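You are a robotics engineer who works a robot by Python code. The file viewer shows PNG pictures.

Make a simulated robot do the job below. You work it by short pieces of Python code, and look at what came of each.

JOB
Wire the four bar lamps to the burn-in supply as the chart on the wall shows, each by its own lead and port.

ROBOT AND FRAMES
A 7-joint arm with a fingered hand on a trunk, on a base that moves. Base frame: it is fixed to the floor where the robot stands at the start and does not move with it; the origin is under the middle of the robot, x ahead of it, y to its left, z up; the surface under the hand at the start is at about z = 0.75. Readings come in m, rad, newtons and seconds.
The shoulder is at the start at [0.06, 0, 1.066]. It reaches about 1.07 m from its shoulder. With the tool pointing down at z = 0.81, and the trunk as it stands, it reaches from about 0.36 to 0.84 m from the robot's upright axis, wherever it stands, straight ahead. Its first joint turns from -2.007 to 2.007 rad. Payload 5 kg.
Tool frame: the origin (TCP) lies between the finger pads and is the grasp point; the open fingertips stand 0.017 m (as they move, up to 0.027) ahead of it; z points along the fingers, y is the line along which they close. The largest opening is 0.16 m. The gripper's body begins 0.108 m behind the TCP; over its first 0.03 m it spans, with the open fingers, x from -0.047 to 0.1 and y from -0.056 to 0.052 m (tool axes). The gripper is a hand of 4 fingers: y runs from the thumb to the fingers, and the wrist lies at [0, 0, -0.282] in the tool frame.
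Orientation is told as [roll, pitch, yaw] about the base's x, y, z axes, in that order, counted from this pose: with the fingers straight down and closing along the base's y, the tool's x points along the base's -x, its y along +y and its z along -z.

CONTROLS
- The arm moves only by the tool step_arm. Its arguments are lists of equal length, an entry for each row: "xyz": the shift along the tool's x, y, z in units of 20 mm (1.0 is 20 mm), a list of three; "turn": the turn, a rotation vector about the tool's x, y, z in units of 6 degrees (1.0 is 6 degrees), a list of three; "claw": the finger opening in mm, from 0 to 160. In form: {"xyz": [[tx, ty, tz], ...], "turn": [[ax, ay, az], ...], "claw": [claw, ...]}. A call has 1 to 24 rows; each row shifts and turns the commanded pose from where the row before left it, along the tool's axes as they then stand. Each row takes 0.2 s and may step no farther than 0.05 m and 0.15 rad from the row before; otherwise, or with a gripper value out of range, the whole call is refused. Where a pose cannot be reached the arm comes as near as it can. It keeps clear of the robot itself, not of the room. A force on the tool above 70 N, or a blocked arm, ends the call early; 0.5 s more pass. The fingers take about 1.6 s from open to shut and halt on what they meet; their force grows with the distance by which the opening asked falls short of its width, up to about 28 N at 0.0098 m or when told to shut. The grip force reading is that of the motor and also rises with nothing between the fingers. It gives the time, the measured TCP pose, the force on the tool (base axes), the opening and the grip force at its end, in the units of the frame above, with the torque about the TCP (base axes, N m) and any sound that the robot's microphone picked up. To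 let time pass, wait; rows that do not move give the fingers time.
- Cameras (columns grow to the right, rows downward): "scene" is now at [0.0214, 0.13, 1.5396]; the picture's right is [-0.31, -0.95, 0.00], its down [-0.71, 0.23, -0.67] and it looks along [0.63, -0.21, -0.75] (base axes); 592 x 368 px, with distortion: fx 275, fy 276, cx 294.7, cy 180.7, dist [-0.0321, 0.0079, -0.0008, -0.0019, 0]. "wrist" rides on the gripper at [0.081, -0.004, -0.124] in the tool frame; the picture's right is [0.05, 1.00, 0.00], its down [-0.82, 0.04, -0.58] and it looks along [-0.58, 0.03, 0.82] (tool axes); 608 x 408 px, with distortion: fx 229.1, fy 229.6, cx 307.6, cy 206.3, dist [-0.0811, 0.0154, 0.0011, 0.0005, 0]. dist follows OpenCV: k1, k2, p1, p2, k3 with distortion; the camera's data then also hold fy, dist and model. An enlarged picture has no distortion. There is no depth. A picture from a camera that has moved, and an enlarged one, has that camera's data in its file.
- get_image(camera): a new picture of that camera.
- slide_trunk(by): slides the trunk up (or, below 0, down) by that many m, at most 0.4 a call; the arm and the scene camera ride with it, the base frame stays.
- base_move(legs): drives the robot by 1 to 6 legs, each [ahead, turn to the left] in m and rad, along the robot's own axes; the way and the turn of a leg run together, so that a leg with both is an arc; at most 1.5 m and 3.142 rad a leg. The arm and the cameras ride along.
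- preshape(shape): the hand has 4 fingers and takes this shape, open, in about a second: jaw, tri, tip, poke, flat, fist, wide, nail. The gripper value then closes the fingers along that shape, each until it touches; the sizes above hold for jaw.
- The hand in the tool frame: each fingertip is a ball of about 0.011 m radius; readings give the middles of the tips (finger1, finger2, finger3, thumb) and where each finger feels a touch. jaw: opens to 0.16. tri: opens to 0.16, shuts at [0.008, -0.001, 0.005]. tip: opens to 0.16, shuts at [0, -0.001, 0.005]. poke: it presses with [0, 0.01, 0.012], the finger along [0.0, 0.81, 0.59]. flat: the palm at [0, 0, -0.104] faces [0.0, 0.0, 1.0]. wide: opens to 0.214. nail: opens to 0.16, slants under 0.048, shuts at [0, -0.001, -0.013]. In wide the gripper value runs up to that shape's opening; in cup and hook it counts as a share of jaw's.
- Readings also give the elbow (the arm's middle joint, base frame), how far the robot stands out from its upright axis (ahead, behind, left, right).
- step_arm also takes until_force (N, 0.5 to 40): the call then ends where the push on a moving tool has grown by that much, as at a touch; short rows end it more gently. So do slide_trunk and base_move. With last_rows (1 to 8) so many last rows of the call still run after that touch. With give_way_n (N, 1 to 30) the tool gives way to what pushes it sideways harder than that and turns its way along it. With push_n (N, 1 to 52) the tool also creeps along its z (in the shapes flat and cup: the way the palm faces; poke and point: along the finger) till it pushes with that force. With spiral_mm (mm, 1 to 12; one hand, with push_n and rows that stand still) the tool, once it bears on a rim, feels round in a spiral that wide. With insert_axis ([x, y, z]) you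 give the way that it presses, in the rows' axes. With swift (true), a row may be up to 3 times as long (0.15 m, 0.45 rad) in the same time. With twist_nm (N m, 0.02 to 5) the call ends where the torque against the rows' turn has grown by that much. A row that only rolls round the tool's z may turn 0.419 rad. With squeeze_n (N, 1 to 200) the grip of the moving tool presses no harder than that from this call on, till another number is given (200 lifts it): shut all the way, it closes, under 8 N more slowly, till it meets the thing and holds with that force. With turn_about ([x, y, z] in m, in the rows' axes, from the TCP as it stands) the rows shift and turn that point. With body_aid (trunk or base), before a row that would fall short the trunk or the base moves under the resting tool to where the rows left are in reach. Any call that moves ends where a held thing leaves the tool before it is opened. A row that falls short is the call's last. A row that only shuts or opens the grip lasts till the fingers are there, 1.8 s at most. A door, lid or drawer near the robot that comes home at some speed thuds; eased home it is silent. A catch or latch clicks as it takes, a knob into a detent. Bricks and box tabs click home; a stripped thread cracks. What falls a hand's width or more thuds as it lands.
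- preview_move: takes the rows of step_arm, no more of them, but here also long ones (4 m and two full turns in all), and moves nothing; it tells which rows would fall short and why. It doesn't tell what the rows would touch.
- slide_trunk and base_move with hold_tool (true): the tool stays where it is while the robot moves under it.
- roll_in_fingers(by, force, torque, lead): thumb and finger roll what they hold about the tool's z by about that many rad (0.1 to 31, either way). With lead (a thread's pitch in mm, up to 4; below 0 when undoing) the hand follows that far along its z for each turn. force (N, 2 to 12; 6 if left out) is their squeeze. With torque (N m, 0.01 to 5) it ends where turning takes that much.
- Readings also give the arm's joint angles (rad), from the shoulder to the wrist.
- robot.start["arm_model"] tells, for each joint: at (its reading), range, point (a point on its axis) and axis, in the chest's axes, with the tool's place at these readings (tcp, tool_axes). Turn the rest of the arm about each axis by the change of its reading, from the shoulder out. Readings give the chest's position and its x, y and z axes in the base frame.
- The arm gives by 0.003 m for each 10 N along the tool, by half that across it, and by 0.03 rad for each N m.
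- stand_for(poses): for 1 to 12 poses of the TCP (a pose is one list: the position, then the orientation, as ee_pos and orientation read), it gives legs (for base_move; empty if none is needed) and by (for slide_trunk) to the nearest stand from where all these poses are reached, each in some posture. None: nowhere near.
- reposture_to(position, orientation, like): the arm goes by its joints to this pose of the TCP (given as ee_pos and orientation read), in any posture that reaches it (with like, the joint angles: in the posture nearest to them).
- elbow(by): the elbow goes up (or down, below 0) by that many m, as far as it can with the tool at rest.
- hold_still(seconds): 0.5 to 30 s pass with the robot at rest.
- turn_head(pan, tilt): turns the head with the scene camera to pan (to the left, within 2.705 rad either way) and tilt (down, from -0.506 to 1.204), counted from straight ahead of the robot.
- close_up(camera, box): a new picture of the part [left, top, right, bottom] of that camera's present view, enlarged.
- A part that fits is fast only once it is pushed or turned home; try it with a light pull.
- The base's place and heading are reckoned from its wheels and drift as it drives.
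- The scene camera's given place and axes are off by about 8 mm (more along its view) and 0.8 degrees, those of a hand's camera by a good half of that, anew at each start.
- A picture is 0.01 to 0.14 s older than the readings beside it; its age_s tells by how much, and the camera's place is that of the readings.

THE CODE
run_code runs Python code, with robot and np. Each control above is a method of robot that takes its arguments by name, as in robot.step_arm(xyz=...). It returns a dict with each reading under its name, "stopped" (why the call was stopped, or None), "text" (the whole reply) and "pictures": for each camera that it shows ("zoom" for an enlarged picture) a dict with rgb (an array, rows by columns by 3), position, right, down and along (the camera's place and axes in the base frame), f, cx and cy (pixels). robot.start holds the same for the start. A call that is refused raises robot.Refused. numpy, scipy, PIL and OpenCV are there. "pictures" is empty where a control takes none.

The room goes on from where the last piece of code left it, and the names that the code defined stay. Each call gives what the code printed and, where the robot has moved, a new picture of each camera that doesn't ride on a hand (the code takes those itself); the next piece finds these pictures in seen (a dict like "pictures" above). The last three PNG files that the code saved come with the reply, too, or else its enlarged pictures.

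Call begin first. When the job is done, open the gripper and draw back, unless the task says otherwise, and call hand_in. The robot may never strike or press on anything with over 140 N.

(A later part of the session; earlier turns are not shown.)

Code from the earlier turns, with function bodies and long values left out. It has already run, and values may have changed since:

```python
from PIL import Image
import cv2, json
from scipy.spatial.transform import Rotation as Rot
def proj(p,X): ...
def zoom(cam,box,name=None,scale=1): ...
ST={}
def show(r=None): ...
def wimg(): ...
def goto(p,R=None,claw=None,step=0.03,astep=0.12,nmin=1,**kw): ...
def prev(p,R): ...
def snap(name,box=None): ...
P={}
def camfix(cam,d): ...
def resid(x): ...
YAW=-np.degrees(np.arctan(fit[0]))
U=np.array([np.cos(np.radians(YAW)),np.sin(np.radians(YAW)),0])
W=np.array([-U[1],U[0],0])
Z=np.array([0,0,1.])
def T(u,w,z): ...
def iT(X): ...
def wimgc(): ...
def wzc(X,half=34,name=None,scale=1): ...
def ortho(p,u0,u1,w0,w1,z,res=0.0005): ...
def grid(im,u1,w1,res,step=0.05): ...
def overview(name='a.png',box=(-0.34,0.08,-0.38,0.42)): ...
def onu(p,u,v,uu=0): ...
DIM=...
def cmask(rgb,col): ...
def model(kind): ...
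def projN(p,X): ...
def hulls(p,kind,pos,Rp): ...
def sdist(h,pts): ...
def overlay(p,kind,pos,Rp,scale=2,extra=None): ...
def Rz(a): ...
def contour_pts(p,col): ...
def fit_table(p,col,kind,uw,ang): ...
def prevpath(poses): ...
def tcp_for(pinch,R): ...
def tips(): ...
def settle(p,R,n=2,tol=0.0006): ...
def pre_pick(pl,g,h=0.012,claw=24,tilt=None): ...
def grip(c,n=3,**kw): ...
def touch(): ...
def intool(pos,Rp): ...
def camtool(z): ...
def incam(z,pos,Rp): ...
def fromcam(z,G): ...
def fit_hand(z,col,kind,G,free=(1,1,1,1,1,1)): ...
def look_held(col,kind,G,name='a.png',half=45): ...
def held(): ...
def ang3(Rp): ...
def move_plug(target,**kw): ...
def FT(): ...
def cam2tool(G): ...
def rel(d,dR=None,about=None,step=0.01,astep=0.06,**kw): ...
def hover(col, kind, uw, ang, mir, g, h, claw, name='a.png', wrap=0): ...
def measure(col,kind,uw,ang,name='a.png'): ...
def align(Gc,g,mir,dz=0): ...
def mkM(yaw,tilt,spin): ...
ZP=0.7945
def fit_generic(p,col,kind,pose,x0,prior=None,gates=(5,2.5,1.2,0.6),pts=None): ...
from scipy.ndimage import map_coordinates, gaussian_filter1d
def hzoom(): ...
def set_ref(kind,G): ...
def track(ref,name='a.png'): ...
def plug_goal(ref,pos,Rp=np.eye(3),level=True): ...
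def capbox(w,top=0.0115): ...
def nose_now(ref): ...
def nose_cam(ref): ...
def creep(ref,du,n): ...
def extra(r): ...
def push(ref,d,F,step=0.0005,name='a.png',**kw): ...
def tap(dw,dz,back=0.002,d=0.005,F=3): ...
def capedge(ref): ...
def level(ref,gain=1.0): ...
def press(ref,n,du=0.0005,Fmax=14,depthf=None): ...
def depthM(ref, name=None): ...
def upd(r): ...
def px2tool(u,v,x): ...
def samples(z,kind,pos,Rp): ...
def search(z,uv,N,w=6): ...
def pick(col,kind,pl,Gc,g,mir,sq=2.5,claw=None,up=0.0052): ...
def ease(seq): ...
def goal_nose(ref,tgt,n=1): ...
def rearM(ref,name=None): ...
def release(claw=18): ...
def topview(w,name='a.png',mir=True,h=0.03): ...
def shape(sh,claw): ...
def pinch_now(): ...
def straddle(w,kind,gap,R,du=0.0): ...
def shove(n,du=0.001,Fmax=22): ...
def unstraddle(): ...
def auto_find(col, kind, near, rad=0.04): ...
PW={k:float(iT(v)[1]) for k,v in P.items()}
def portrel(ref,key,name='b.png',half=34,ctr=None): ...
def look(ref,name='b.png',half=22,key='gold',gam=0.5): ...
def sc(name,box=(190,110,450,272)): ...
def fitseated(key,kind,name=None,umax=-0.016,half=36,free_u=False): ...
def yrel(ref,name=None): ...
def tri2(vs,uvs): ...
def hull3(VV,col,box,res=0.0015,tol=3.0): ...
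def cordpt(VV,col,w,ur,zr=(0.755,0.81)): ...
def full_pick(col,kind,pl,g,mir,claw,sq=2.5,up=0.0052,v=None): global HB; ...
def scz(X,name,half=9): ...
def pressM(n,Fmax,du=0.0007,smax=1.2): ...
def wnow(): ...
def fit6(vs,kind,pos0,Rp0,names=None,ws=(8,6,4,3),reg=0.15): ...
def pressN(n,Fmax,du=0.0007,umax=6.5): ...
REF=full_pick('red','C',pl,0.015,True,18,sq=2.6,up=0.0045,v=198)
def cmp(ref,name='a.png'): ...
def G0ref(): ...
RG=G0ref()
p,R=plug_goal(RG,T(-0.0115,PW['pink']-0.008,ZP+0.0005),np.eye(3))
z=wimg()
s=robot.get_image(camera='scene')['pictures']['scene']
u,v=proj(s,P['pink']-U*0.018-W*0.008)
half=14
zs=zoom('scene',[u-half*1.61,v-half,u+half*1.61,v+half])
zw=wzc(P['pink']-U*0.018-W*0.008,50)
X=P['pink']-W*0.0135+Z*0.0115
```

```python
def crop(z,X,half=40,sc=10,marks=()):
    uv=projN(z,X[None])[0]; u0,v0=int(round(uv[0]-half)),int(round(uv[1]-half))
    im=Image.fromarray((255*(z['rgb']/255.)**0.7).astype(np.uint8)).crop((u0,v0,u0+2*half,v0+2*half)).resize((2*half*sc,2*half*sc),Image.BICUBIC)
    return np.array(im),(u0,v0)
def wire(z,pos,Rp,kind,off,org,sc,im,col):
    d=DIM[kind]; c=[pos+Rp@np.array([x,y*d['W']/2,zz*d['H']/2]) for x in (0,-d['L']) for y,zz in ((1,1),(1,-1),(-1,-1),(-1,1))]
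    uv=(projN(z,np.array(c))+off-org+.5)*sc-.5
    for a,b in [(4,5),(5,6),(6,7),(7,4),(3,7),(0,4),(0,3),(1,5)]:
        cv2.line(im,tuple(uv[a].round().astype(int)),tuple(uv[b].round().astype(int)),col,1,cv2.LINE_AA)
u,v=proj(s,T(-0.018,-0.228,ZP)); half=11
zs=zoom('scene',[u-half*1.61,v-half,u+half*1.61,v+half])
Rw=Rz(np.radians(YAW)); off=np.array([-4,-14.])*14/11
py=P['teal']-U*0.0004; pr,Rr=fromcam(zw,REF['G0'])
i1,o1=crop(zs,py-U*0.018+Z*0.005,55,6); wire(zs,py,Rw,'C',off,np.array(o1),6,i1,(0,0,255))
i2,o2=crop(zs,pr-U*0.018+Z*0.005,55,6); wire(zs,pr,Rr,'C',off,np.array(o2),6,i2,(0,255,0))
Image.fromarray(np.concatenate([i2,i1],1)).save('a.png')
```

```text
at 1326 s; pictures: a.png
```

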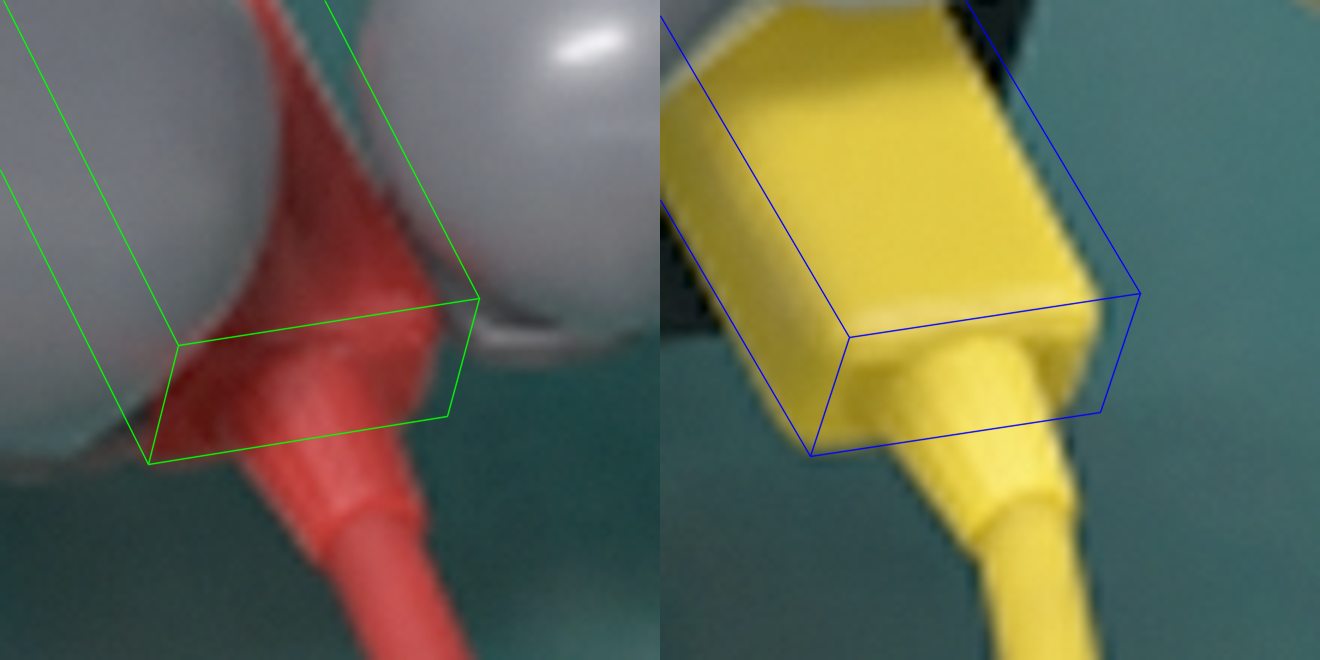

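```python
zw=wimgc(); pos,Rp=fromcam(zw,REF['G0']); pos=pos+W*0.00015-Z*0.0002
REF_old=REF; REF=set_ref('C',incam(zw,pos,Rp))
def capw(key,name=None):
    z=wzc(P[key]-U*0.004,36); g=z['rgb'].astype(float).sum(2); out=[]
    for du in (0.002,0.004,0.006):
        ws=np.arange(-0.018,0.018,0.00005); X=P[key]+U*du+Z*0.0105+np.outer(ws,W); uv=projN(z,X); a=map_coordinates(g,[uv[:,1],uv[:,0]],order=1); gr=gaussian_filter1d(a,3,order=1)
        n=len(ws)//2; out.append((ws[gr[:n].argmin()],ws[n+gr[n:].argmax()]))
    out=np.array(out)*1000; 
    pos,Rp=fromcam(z,REF['G']); nose=iT(pos+Rp[:,0]*DIM[REF['kind']]['nl'])
    if name:
        z2=dict(z); z2['rgb']=(255*(z['rgb']/255.)**0.6).astype(np.uint8); Image.fromarray(overlay(z2,REF['kind'],pos,Rp)).save(name)
    c=PW[key]*1000+out.mean(); print('cap edges',out.round(1).tolist(),'cap centre',round(c,2),'nose cam',(nose*1000).round(2),'dw',round(c-nose[1]*1000,2)); return c-nose[1]*1000
capw('pink')
r=rel(U*0.002+W*0.005-Z*0.0015,step=0.002,until_force=3); snap('o'); print(FT(),touch(),ST['r']['fingertips'])
track(REF,None); capw('pink','a.png'); print(nose_now(REF))
z=wimg(); Image.fromarray(z['rgb']).resize((1216,816),Image.BICUBIC).save('b.png')
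```

```text
cap edges [[-14.4, 12.7], [-14.4, 12.7], [-14.4, 12.7]] cap centre -181.1 nose cam [  -5.43 -188.67  795.77] dw 7.57
[-0.3 -0.9  0.4] ['touch: [[0.0305, 0.1, -0.0131], [0.0011, 0.0047, -0.0023], -, [0.0006, -0.0091, -0.0015]]'] [[0.03, 0.113, -0.0061], [0.0004, 0.0118, -0.0114], [-0.0297, 0.112, -0.0059], [0.0, -0.0169, -0.0132]]
slip [-0.09  0.01 -0.25 -0.01 -0.13  0.08] n 118 mad px 0.02 | plug [-0.0086 -0.1841  0.7925] [-0.3 -0.3 -0.1]
cap edges [[-14.1, 12.7], [-14.1, 12.7], [-14.1, 12.7]] cap centre -180.92 nose cam [  -2.07 -184.12  792.53] dw 3.2
[-0.00188077 -0.18230085  0.79318945]
at 1327 s; pictures: scene, a.png, b.png
```

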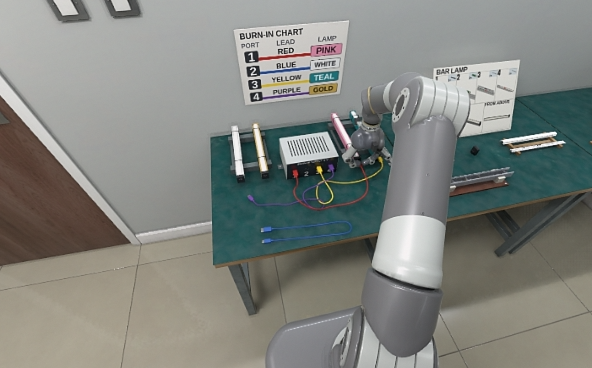

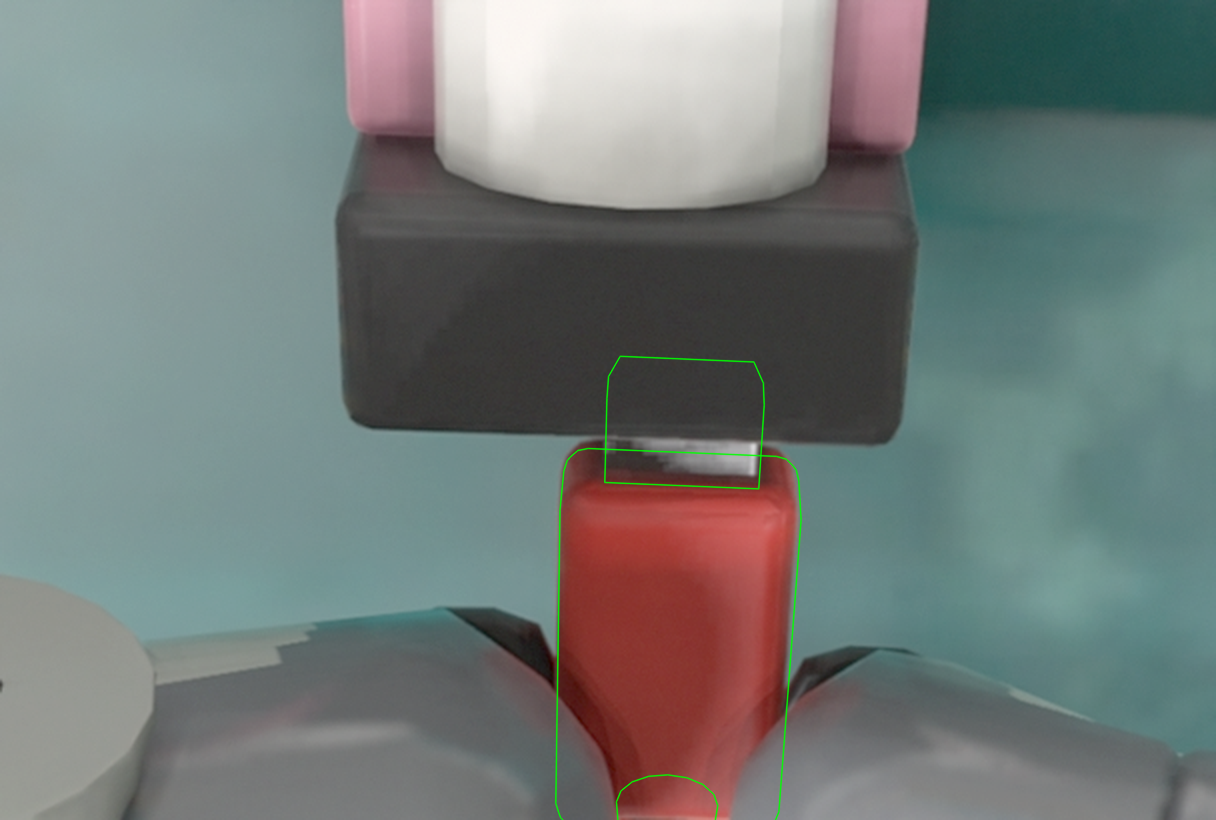

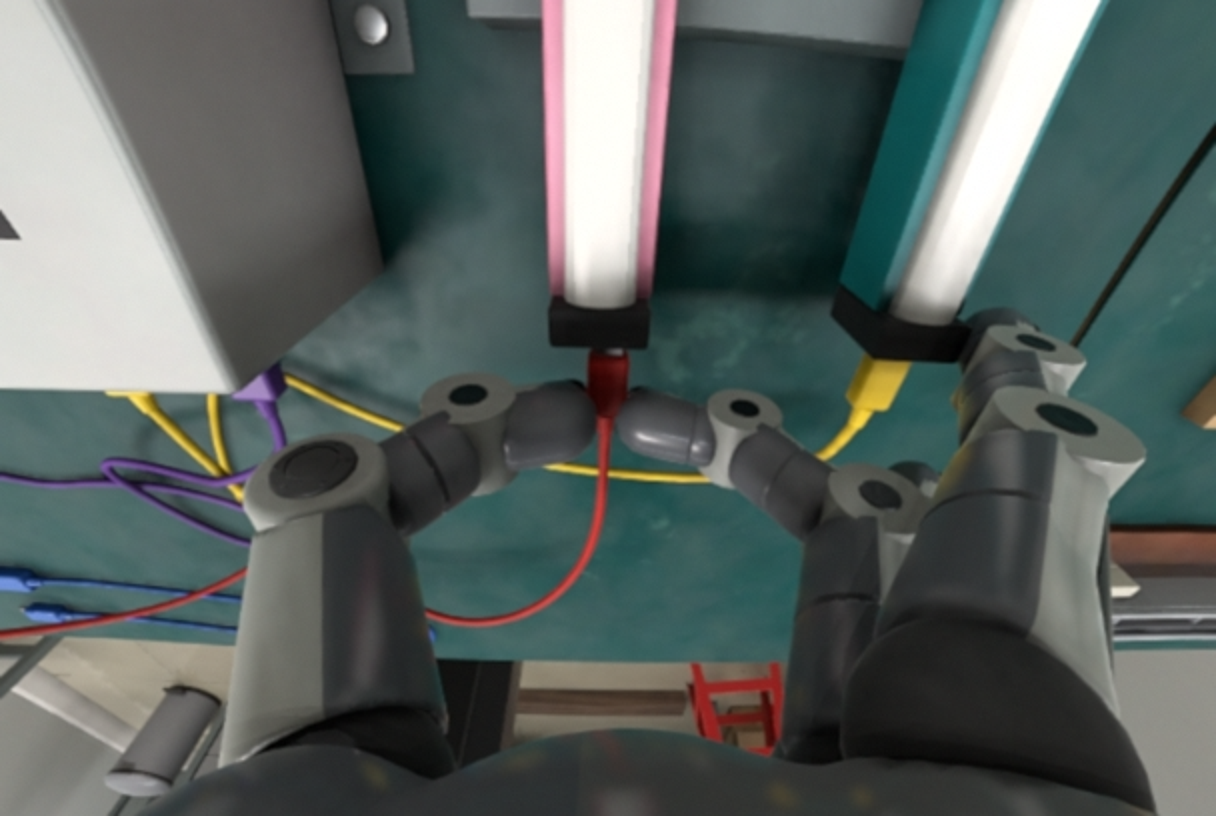

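```python
r=rel(W*0.003,step=0.002); snap('o'); print(FT(),touch()); track(REF,None); capw('pink'); print(nose_now(REF))
ease([4,6]); snap('o'); print(FT(),touch(),ST['r']['grip_width']); track(REF,None); dw=capw('pink','a.png'); print(nose_now(REF)); cmp(REF,'b.png')
```

```text
[ 0.1 -2.6 -0.1] ['touch: [[0.0313, 0.1009, -0.0128], [0.0005, 0.0051, -0.002], -, [0.0, -0.0077, -0.002]]']
slip [-0.07  0.04 -0.21  0.21 -0.11 -0.03] n 118 mad px 0.03 | plug [-0.0086 -0.1822  0.7927] [-0.1 -0.2 -0.2]
cap edges [[-14.5, 12.5], [-14.5, 12.5], [-14.5, 12.5]] cap centre -181.22 nose cam [  -2.14 -182.27  792.7 ] dw 1.05
[-0.00231608 -0.18077985  0.79306406]
[-0.2 -4.4  0.8] ['touch: [[0.0301, 0.0993, -0.0129], [0.0011, 0.0062, -0.0012], -, [0.0015, -0.007, -0.0013]]'] 0.0034
slip [ 1.1  -0.64  1.06  2.57  1.99 -0.24] n 118 mad px 0.43 | plug [-0.0067 -0.1844  0.7943] [ 2.1  1.9 -0.6]
cap edges [[-14.4, 12.6], [-14.4, 12.6], [-14.5, 12.6]] cap centre -181.16 nose cam [-1.9000e-01 -1.8444e+02  7.9408e+02] dw 3.28
[-0.00144727 -0.18369259  0.79410505]
[(np.float64(46.0), 11), (np.float64(48.8), 9), (np.float64(57.0), 12), (np.float64(63.2), 9), (np.float64(67.2), 7), (np.float64(83.0), 5), (np.float64(95.1), 11), (np.float64(101.6), 14), (np.float64(109.1), 7), (np.float64(255.0), 4), (np.float64(260.5), 21), (np.float64(263.3), 22), (np.float64(306.2), 5), (np.float64(377.0), 10), (np.float64(384.1), 11), (np.float64(400.1), 39)]
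[(np.float64(78.8), 32), (np.float64(83.9), 6), (np.float64(95.0), 44), (np.float64(101.1), 14), (np.float64(108.9), 7), (np.float64(259.0), 19), (np.float64(262.1), 25), (np.float64(395.3), 5), (np.float64(402.6), 6)]
at 1330 s; pictures: scene, a.png, b.png
```

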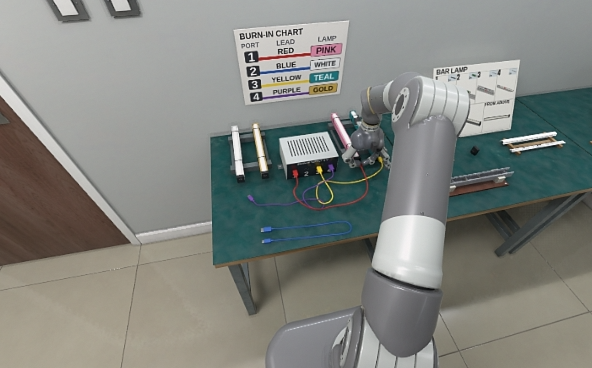

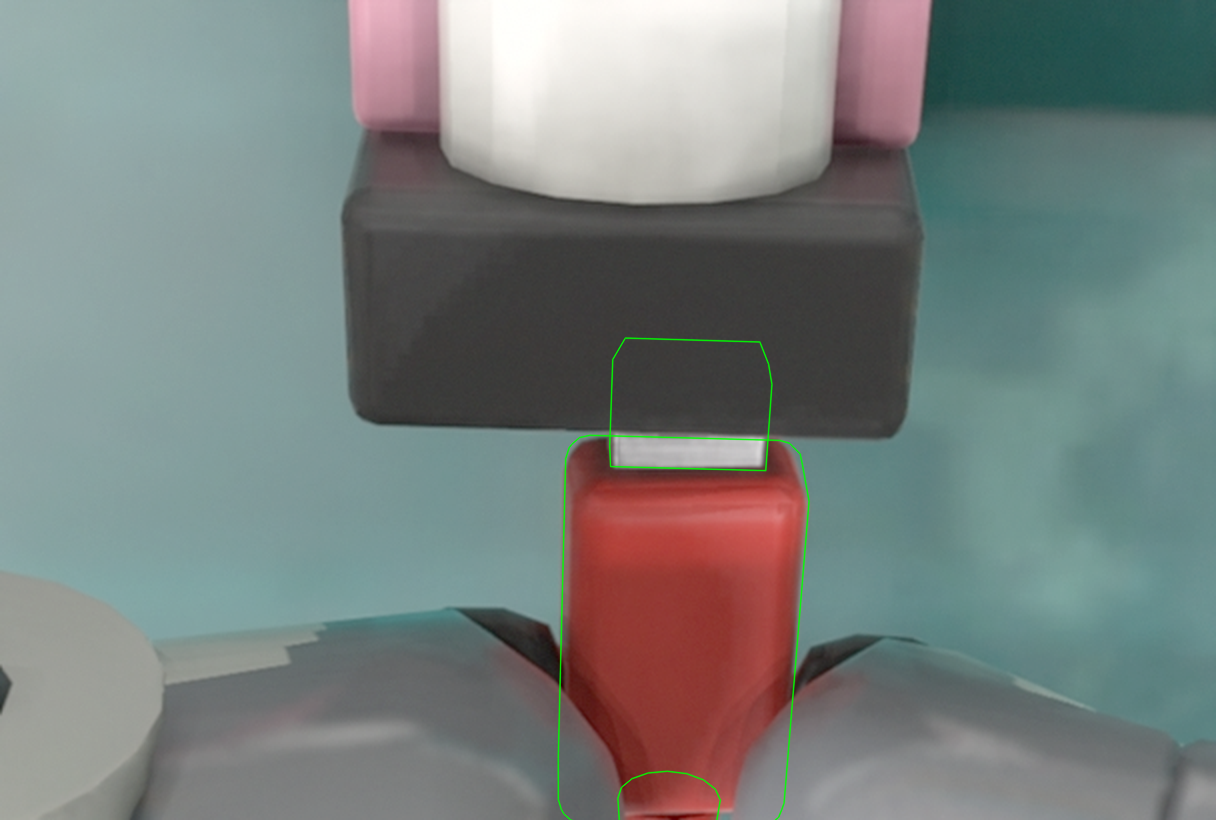

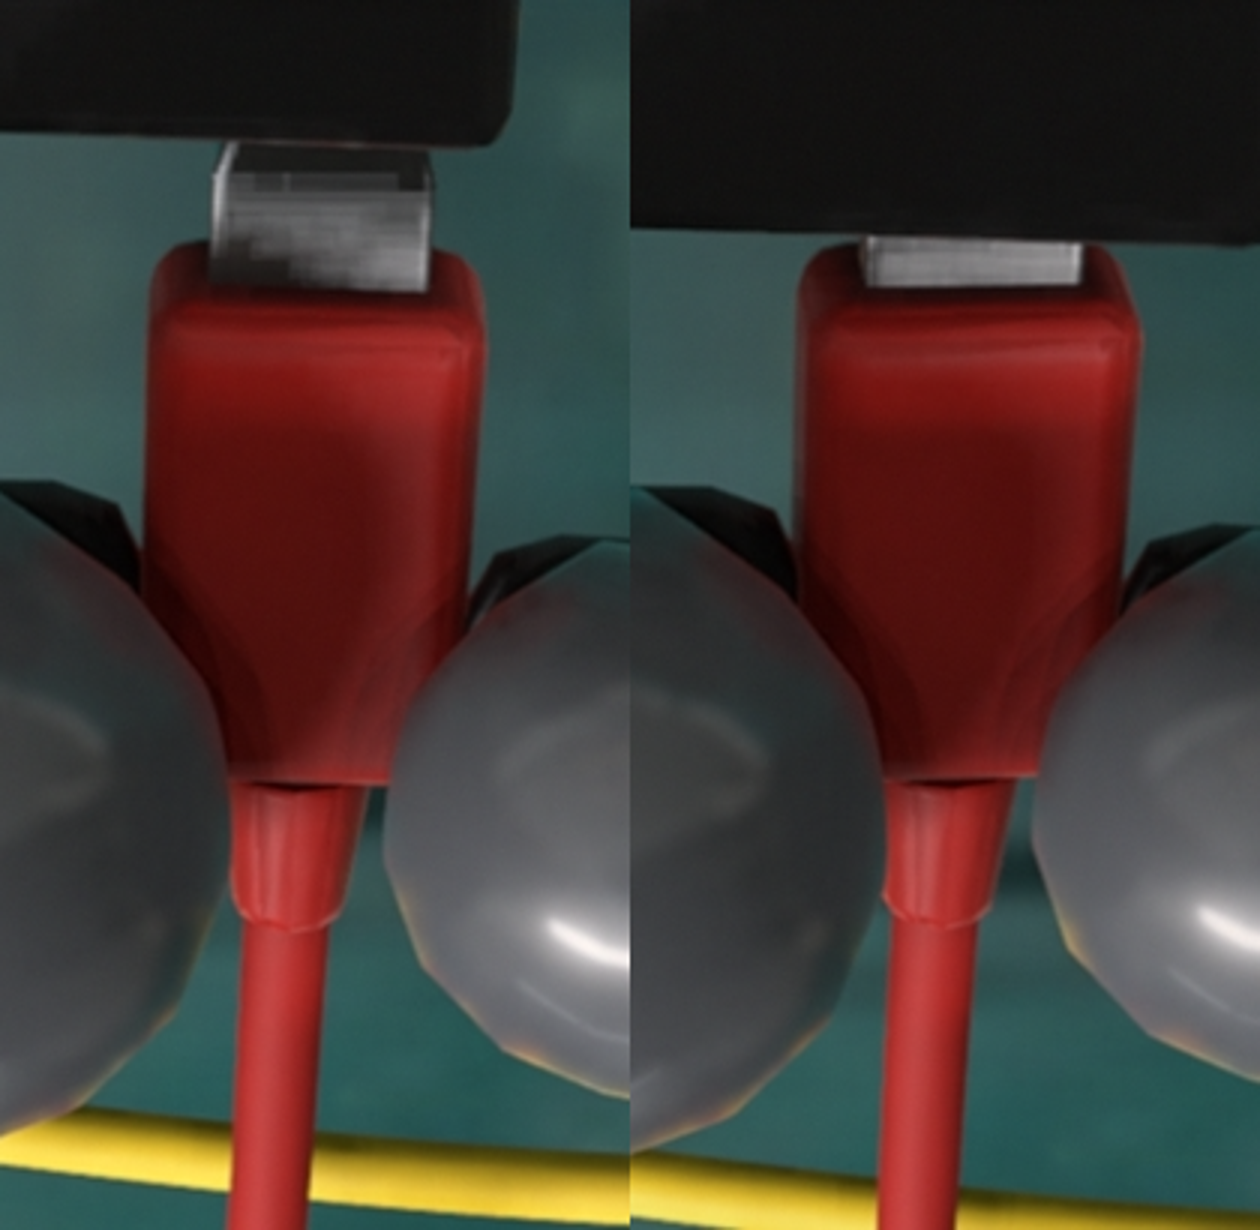

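```python
zw=wimgc(); pos,Rp=fromcam(zw,REF['G0']); pos=pos-W*0.0008+U*0.0004; Rp=Rp@Rot.from_rotvec([np.radians(3),0,0]).as_matrix()
REF=set_ref('C',incam(zw,pos,Rp))
dw=capw('pink')
r=rel(W*dw/1000*1.05,step=0.002); snap('o'); print(FT()); dw=capw('pink','a.png'); print(nose_now(REF))
if abs(dw)>0.5:
    r=rel(W*dw/1000,step=0.002); snap('o'); print(FT()); dw=capw('pink','a.png'); print(nose_now(REF))
print(depthM(REF))
```

```text
cap edges [[-14.4, 12.6], [-14.4, 12.6], [-14.4, 12.6]] cap centre -181.15 nose cam [  -0.87 -184.51  793.8 ] dw 3.36
[ 1.  -7.3  0.2]
cap edges [[-14.0, 12.9], [-14.1, 12.9], [-14.0, 12.9]] cap centre -180.78 nose cam [-7.8000e-01 -1.8138e+02  7.9324e+02] dw 0.6
[-0.0030401  -0.18177584  0.79218192]
[ 0.5 -7.5  0.4]
cap edges [[-12.6, 13.8], [-12.8, 14.0], [-12.7, 14.0]] cap centre -179.61 nose cam [  -0.93 -179.47  792.02] dw -0.14
[-0.00142527 -0.1798995   0.79298271]
{'gap': np.float64(6.12), 'slip': np.float64(0.4)}
at 1332 s; pictures: scene, a.png
```

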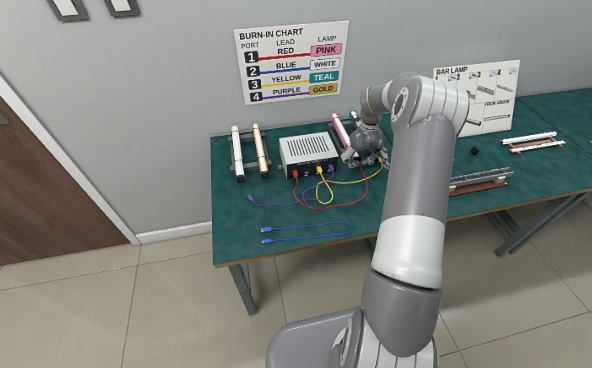

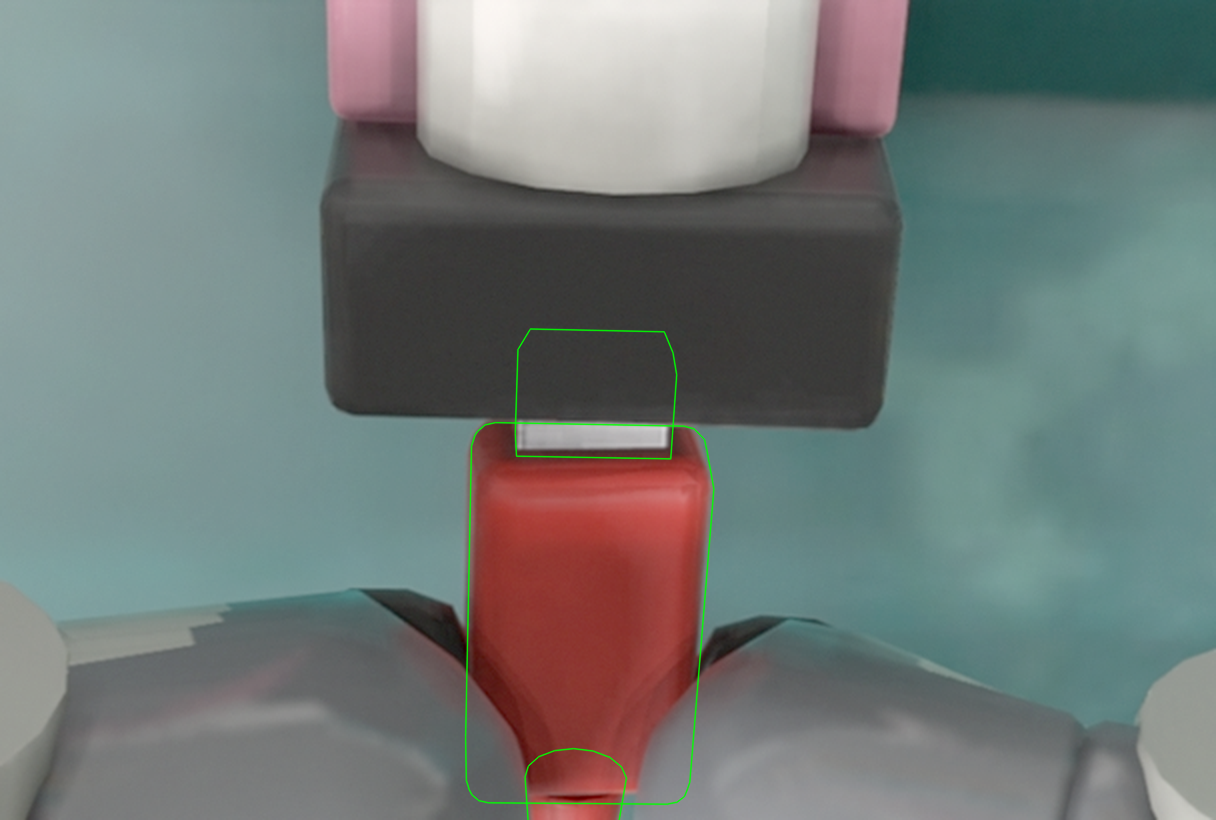

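```python
def hcheck(name='a.png'):
    s=robot.get_image(camera='scene')['pictures']['scene']; u,v=proj(s,T(-0.018,-0.228,ZP)); half=11
    zs=zoom('scene',[u-half*1.61,v-half,u+half*1.61,v+half])
    off=np.array([-4,-14.])*14/11+[-4,0]; py=P['teal']-U*0.0004; q=(nose_now(REF)+nose_cam(REF))/2; pr=T(q[0]-0.0065,PW['pink'],ZP)
    i1,o1=crop(zs,py-U*0.018+Z*0.005,55,6); wire(zs,py,Rw,'C',off,np.array(o1),6,i1,(0,0,255))
    i2,o2=crop(zs,pr-U*0.018+Z*0.005,55,6); wire(zs,pr,Rw,'C',off,np.array(o2),6,i2,(0,255,0))
    Image.fromarray(np.concatenate([i2,i1],1)).save(name); print('px per mm z',((projN(zs,(pr+Z*0.001)[None])-projN(zs,pr[None]))*6).round(1),'u',((projN(zs,(pr+U*0.001)[None])-projN(zs,pr[None]))*6).round(1))
r=rel(Z*0.0015-U*0.0003,step=0.002); snap('o'); print(FT()); dw=capw('pink','b.png'); print(nose_now(REF)); print(depthM(REF)); hcheck()
```

```text
[ 0.4 -6.7  0.2]
cap edges [[-13.9, 13.2], [-13.8, 13.2], [-13.8, 13.2]] cap centre -180.53 nose cam [  -1.85 -179.87  794.34] dw -0.66
[-0.00170681 -0.17912443  0.79388271]
{'gap': np.float64(6.82), 'slip': np.float64(0.45)}
px per mm z [[  4.2 -17. ]] u [[ -8.4 -16.6]]
at 1333 s; pictures: scene, b.png, a.png
```

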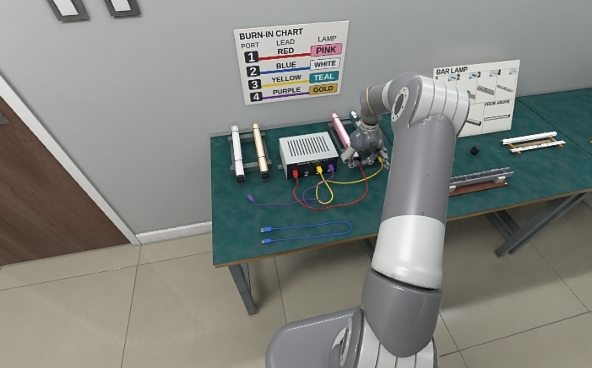

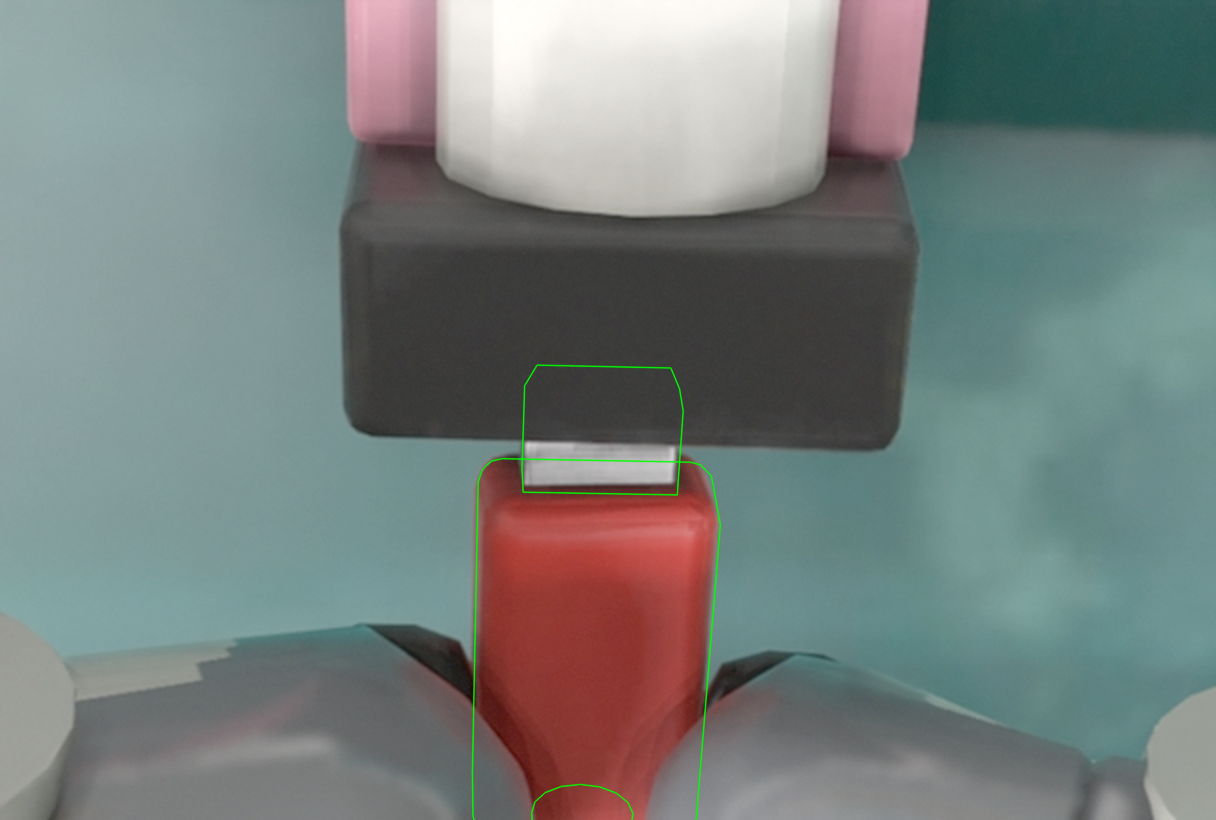

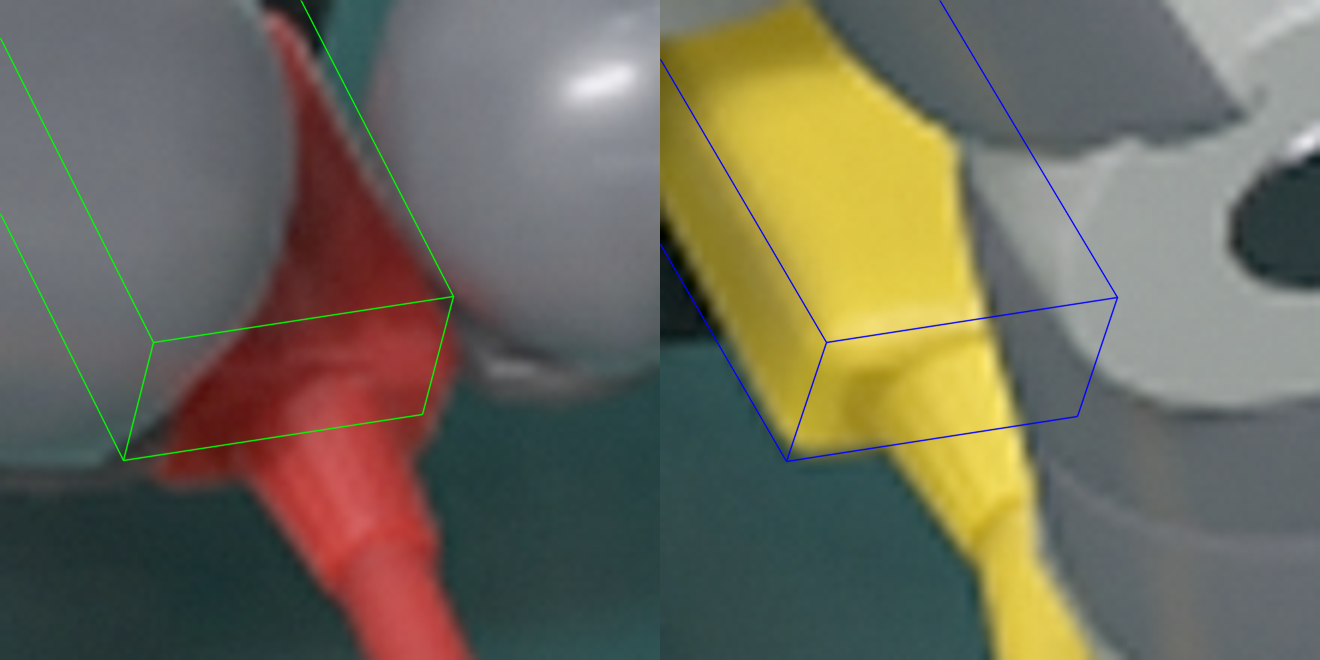

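```python
rel(-W*0.0004); 
for i in range(6):
    r=rel(U*0.0007); snap('o'); F=FT(); print(F,((nose_now(REF)+nose_cam(REF))*500).round(1),depthM(REF),ST['r']['grip_width'])
    if F[0]<-3.5: break
capw('pink','a.png'); print(touch())
```

```text
[-0.4 -5.3  0.4] [  -1.6 -181.3  794.3] {'gap': np.float64(6.5), 'slip': np.float64(0.4)} 0.0036
[-0.9 -5.4  0.2] [  -1.5 -181.3  794.3] {'gap': np.float64(5.7), 'slip': np.float64(1.0)} 0.0038
[-2.4 -5.9  0.8] [-4.000e-01 -1.811e+02  7.937e+02] {'gap': np.float64(5.3), 'slip': np.float64(0.95)} 0.0039
[-3.5 -5.6  0.6] [-1.000e-01 -1.811e+02  7.936e+02] {'gap': np.float64(5.05), 'slip': np.float64(0.95)} 0.0039
[-4.4 -5.   1.1] [-1.000e-01 -1.809e+02  7.934e+02] {'gap': np.float64(4.42), 'slip': np.float64(0.95)} 0.0039
cap edges [[-13.2, 13.5], [-13.2, 13.5], [-13.2, 13.5]] cap centre -180.06 nose cam [-4.3000e-01 -1.8063e+02  7.9303e+02] dw 0.57
['touch: [[0.0299, 0.1024, -0.0119], [0.0009, 0.0046, -0.0006], -, [0.0009, -0.0082, -0.0019]]']
at 1338 s; pictures: scene, a.png
```

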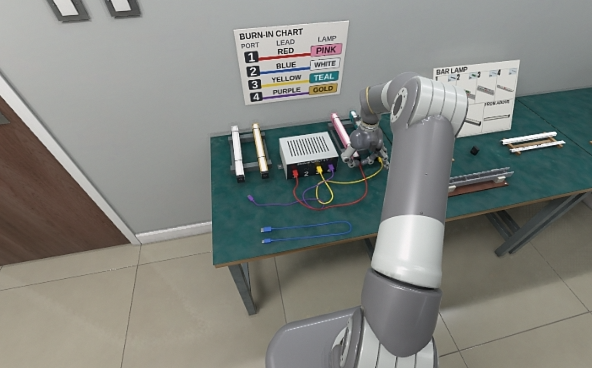

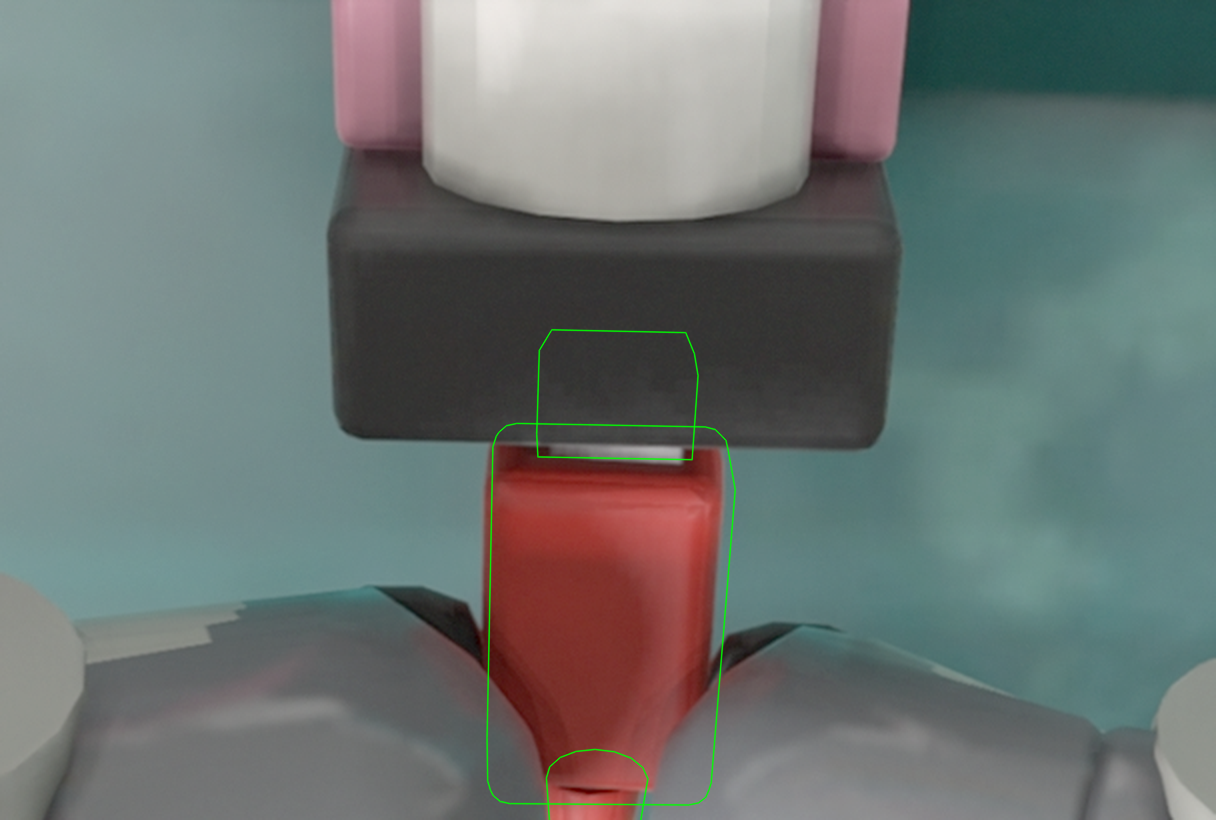

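```python
r=rel(Z*0.0013+W*0.0003); snap('o'); print(FT(),((nose_now(REF)+nose_cam(REF))*500).round(1),depthM(REF),ST['r']['grip_width'])
capw('pink','b.png'); hcheck('a.png'); cmp(REF,'c.png')
```

```text
[-3.3 -6.4 -0.1] [-1.000e-01 -1.806e+02  7.939e+02] {'gap': np.float64(4.62), 'slip': np.float64(0.9)} 0.0039
cap edges [[-13.3, 13.5], [-13.3, 13.5], [-13.2, 13.5]] cap centre -180.12 nose cam [-3.9000e-01 -1.8044e+02  7.9350e+02] dw 0.32
px per mm z [[  4.1 -17. ]] u [[ -8.4 -16.6]]
[(np.float64(78.8), 32), (np.float64(83.9), 6), (np.float64(95.0), 44), (np.float64(101.1), 14), (np.float64(108.8), 6), (np.float64(259.1), 19), (np.float64(262.1), 25), (np.float64(395.3), 5), (np.float64(402.4), 6)]
[(np.float64(90.8), 22), (np.float64(97.8), 15), (np.float64(105.0), 14), (np.float64(112.1), 8), (np.float64(249.8), 4), (np.float64(255.8), 21), (np.float64(258.9), 26), (np.float64(397.1), 4), (np.float64(403.6), 4)]
at 1339 s; pictures: scene, b.png, a.png, c.png
```

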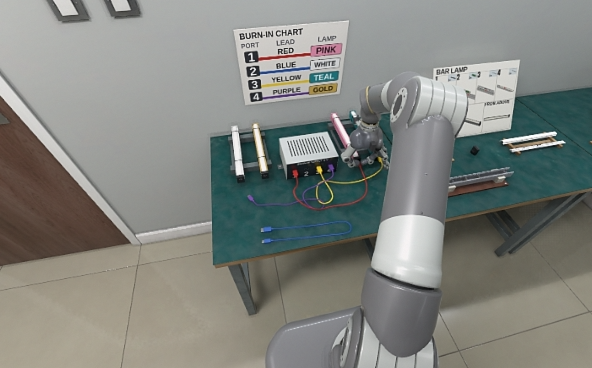

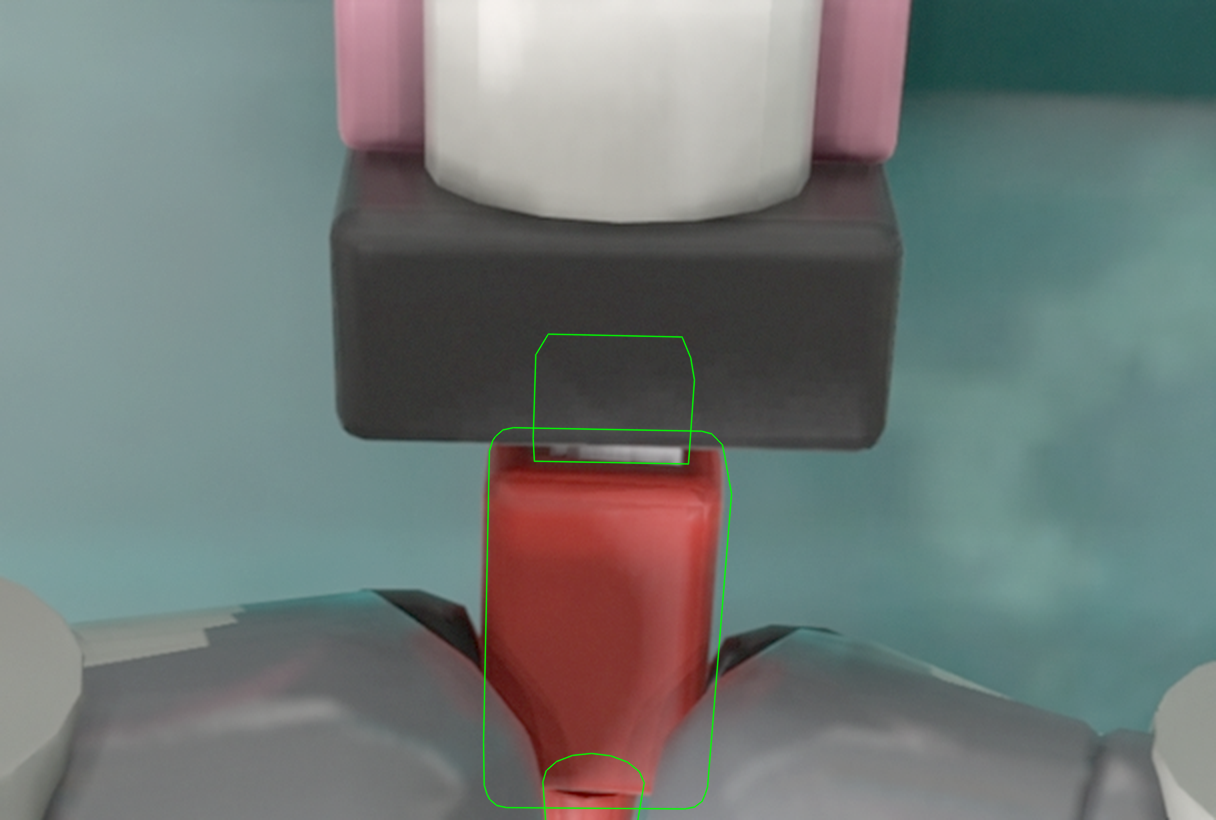

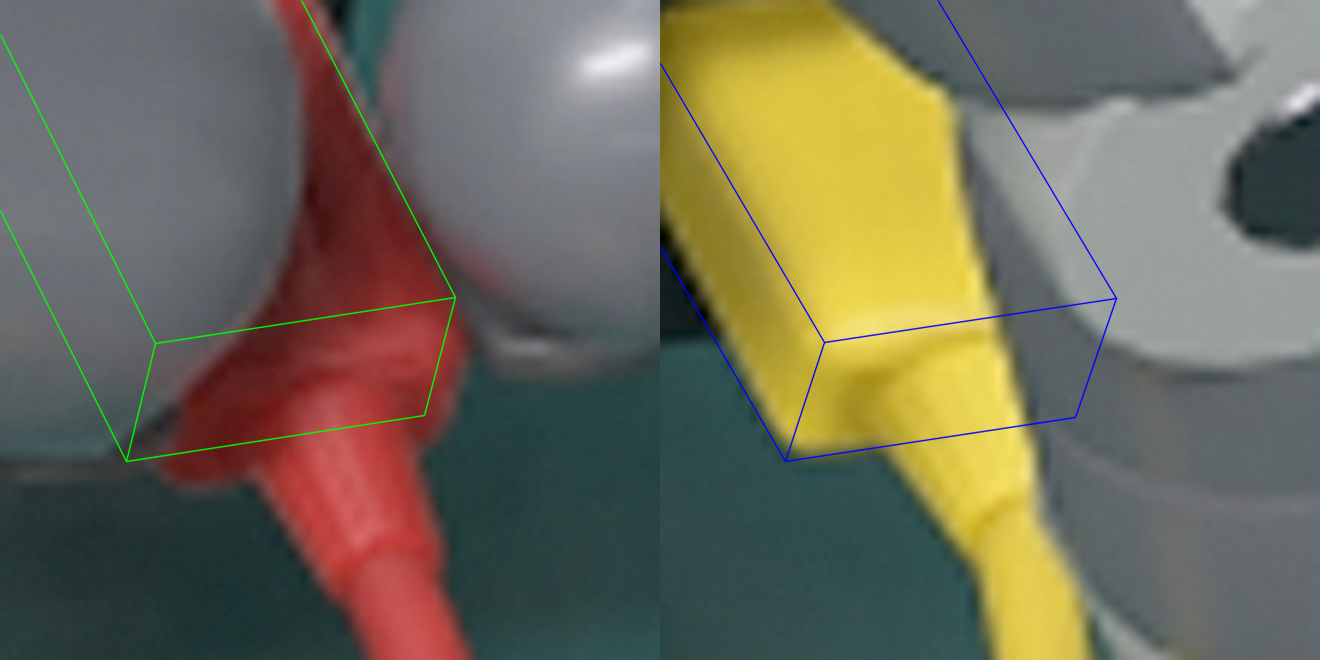

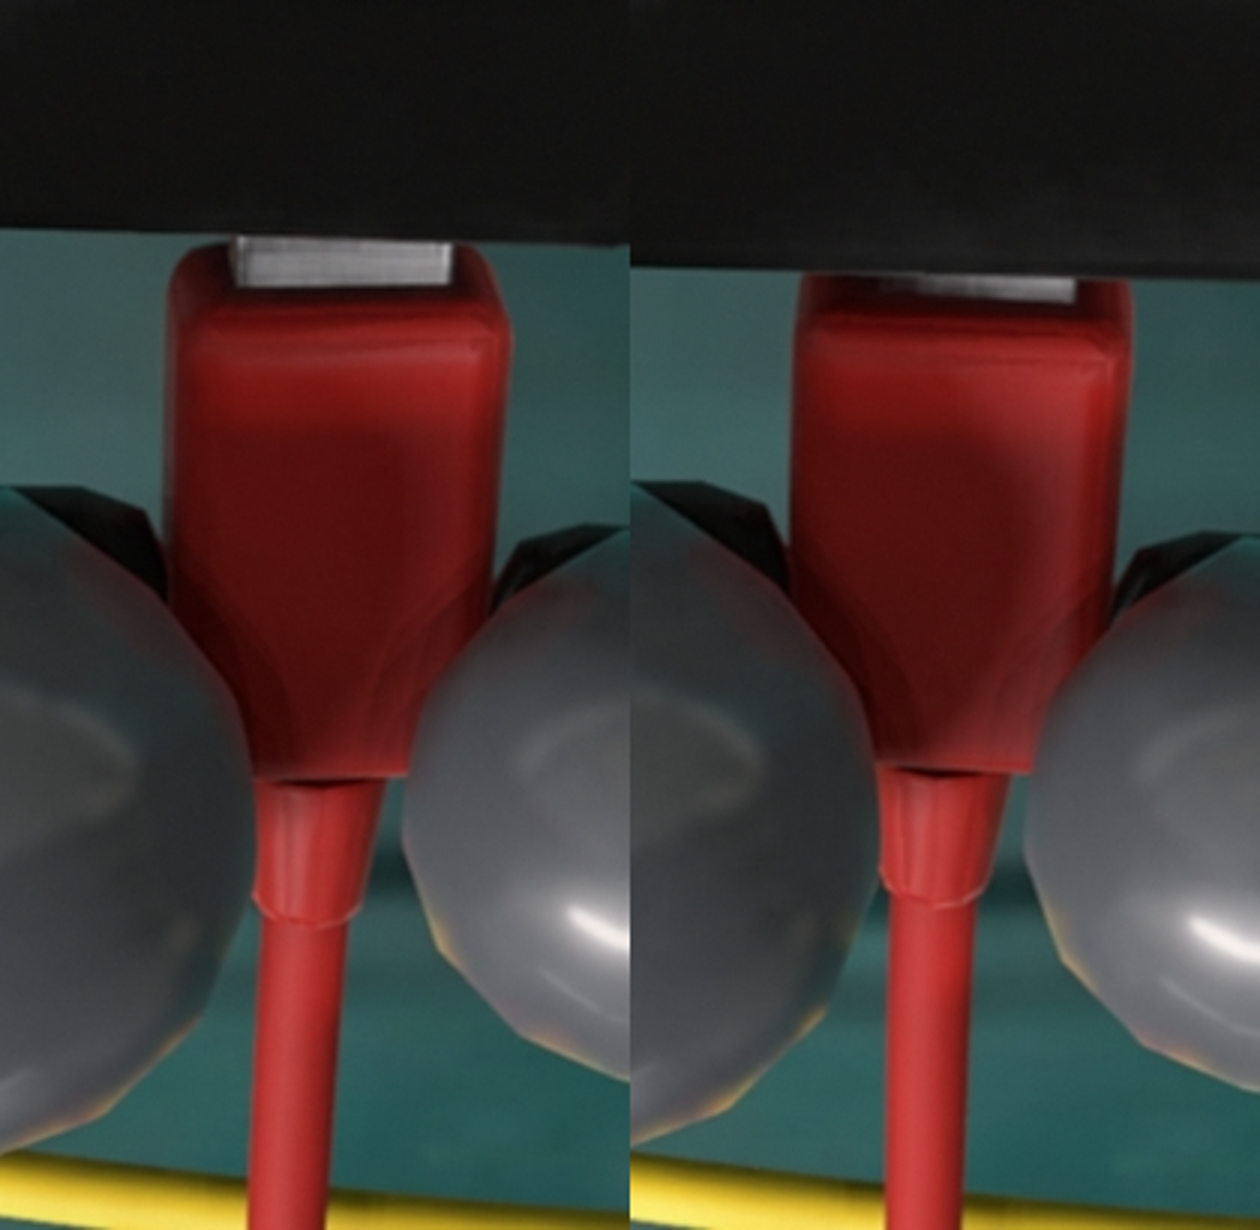

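```python
s=robot.get_image(camera='scene')['pictures']['scene']; u,v=proj(s,T(-0.012,-0.183,ZP+0.006)); half=7.5
zs=zoom('scene',[u-half*1.61,v-half,u+half*1.61,v+half]); print(zs['f'],zs['rgb'].shape)
Image.fromarray((255*(zs['rgb']/255.)**0.55).astype(np.uint8)).resize((zs['rgb'].shape[1]*2,zs['rgb'].shape[0]*2),Image.BICUBIC).save('a.png')
zw=wzc(P['pink']-U*0.014,46); Image.fromarray((255*(zw['rgb']/255.)**0.6).astype(np.uint8)).resize((zw['rgb'].shape[1]*2,zw['rgb'].shape[0]*2),Image.BICUBIC).save('b.png')
```

```text
4179.7 (373, 592, 3)
at 1339 s; pictures: a.png, b.png
```

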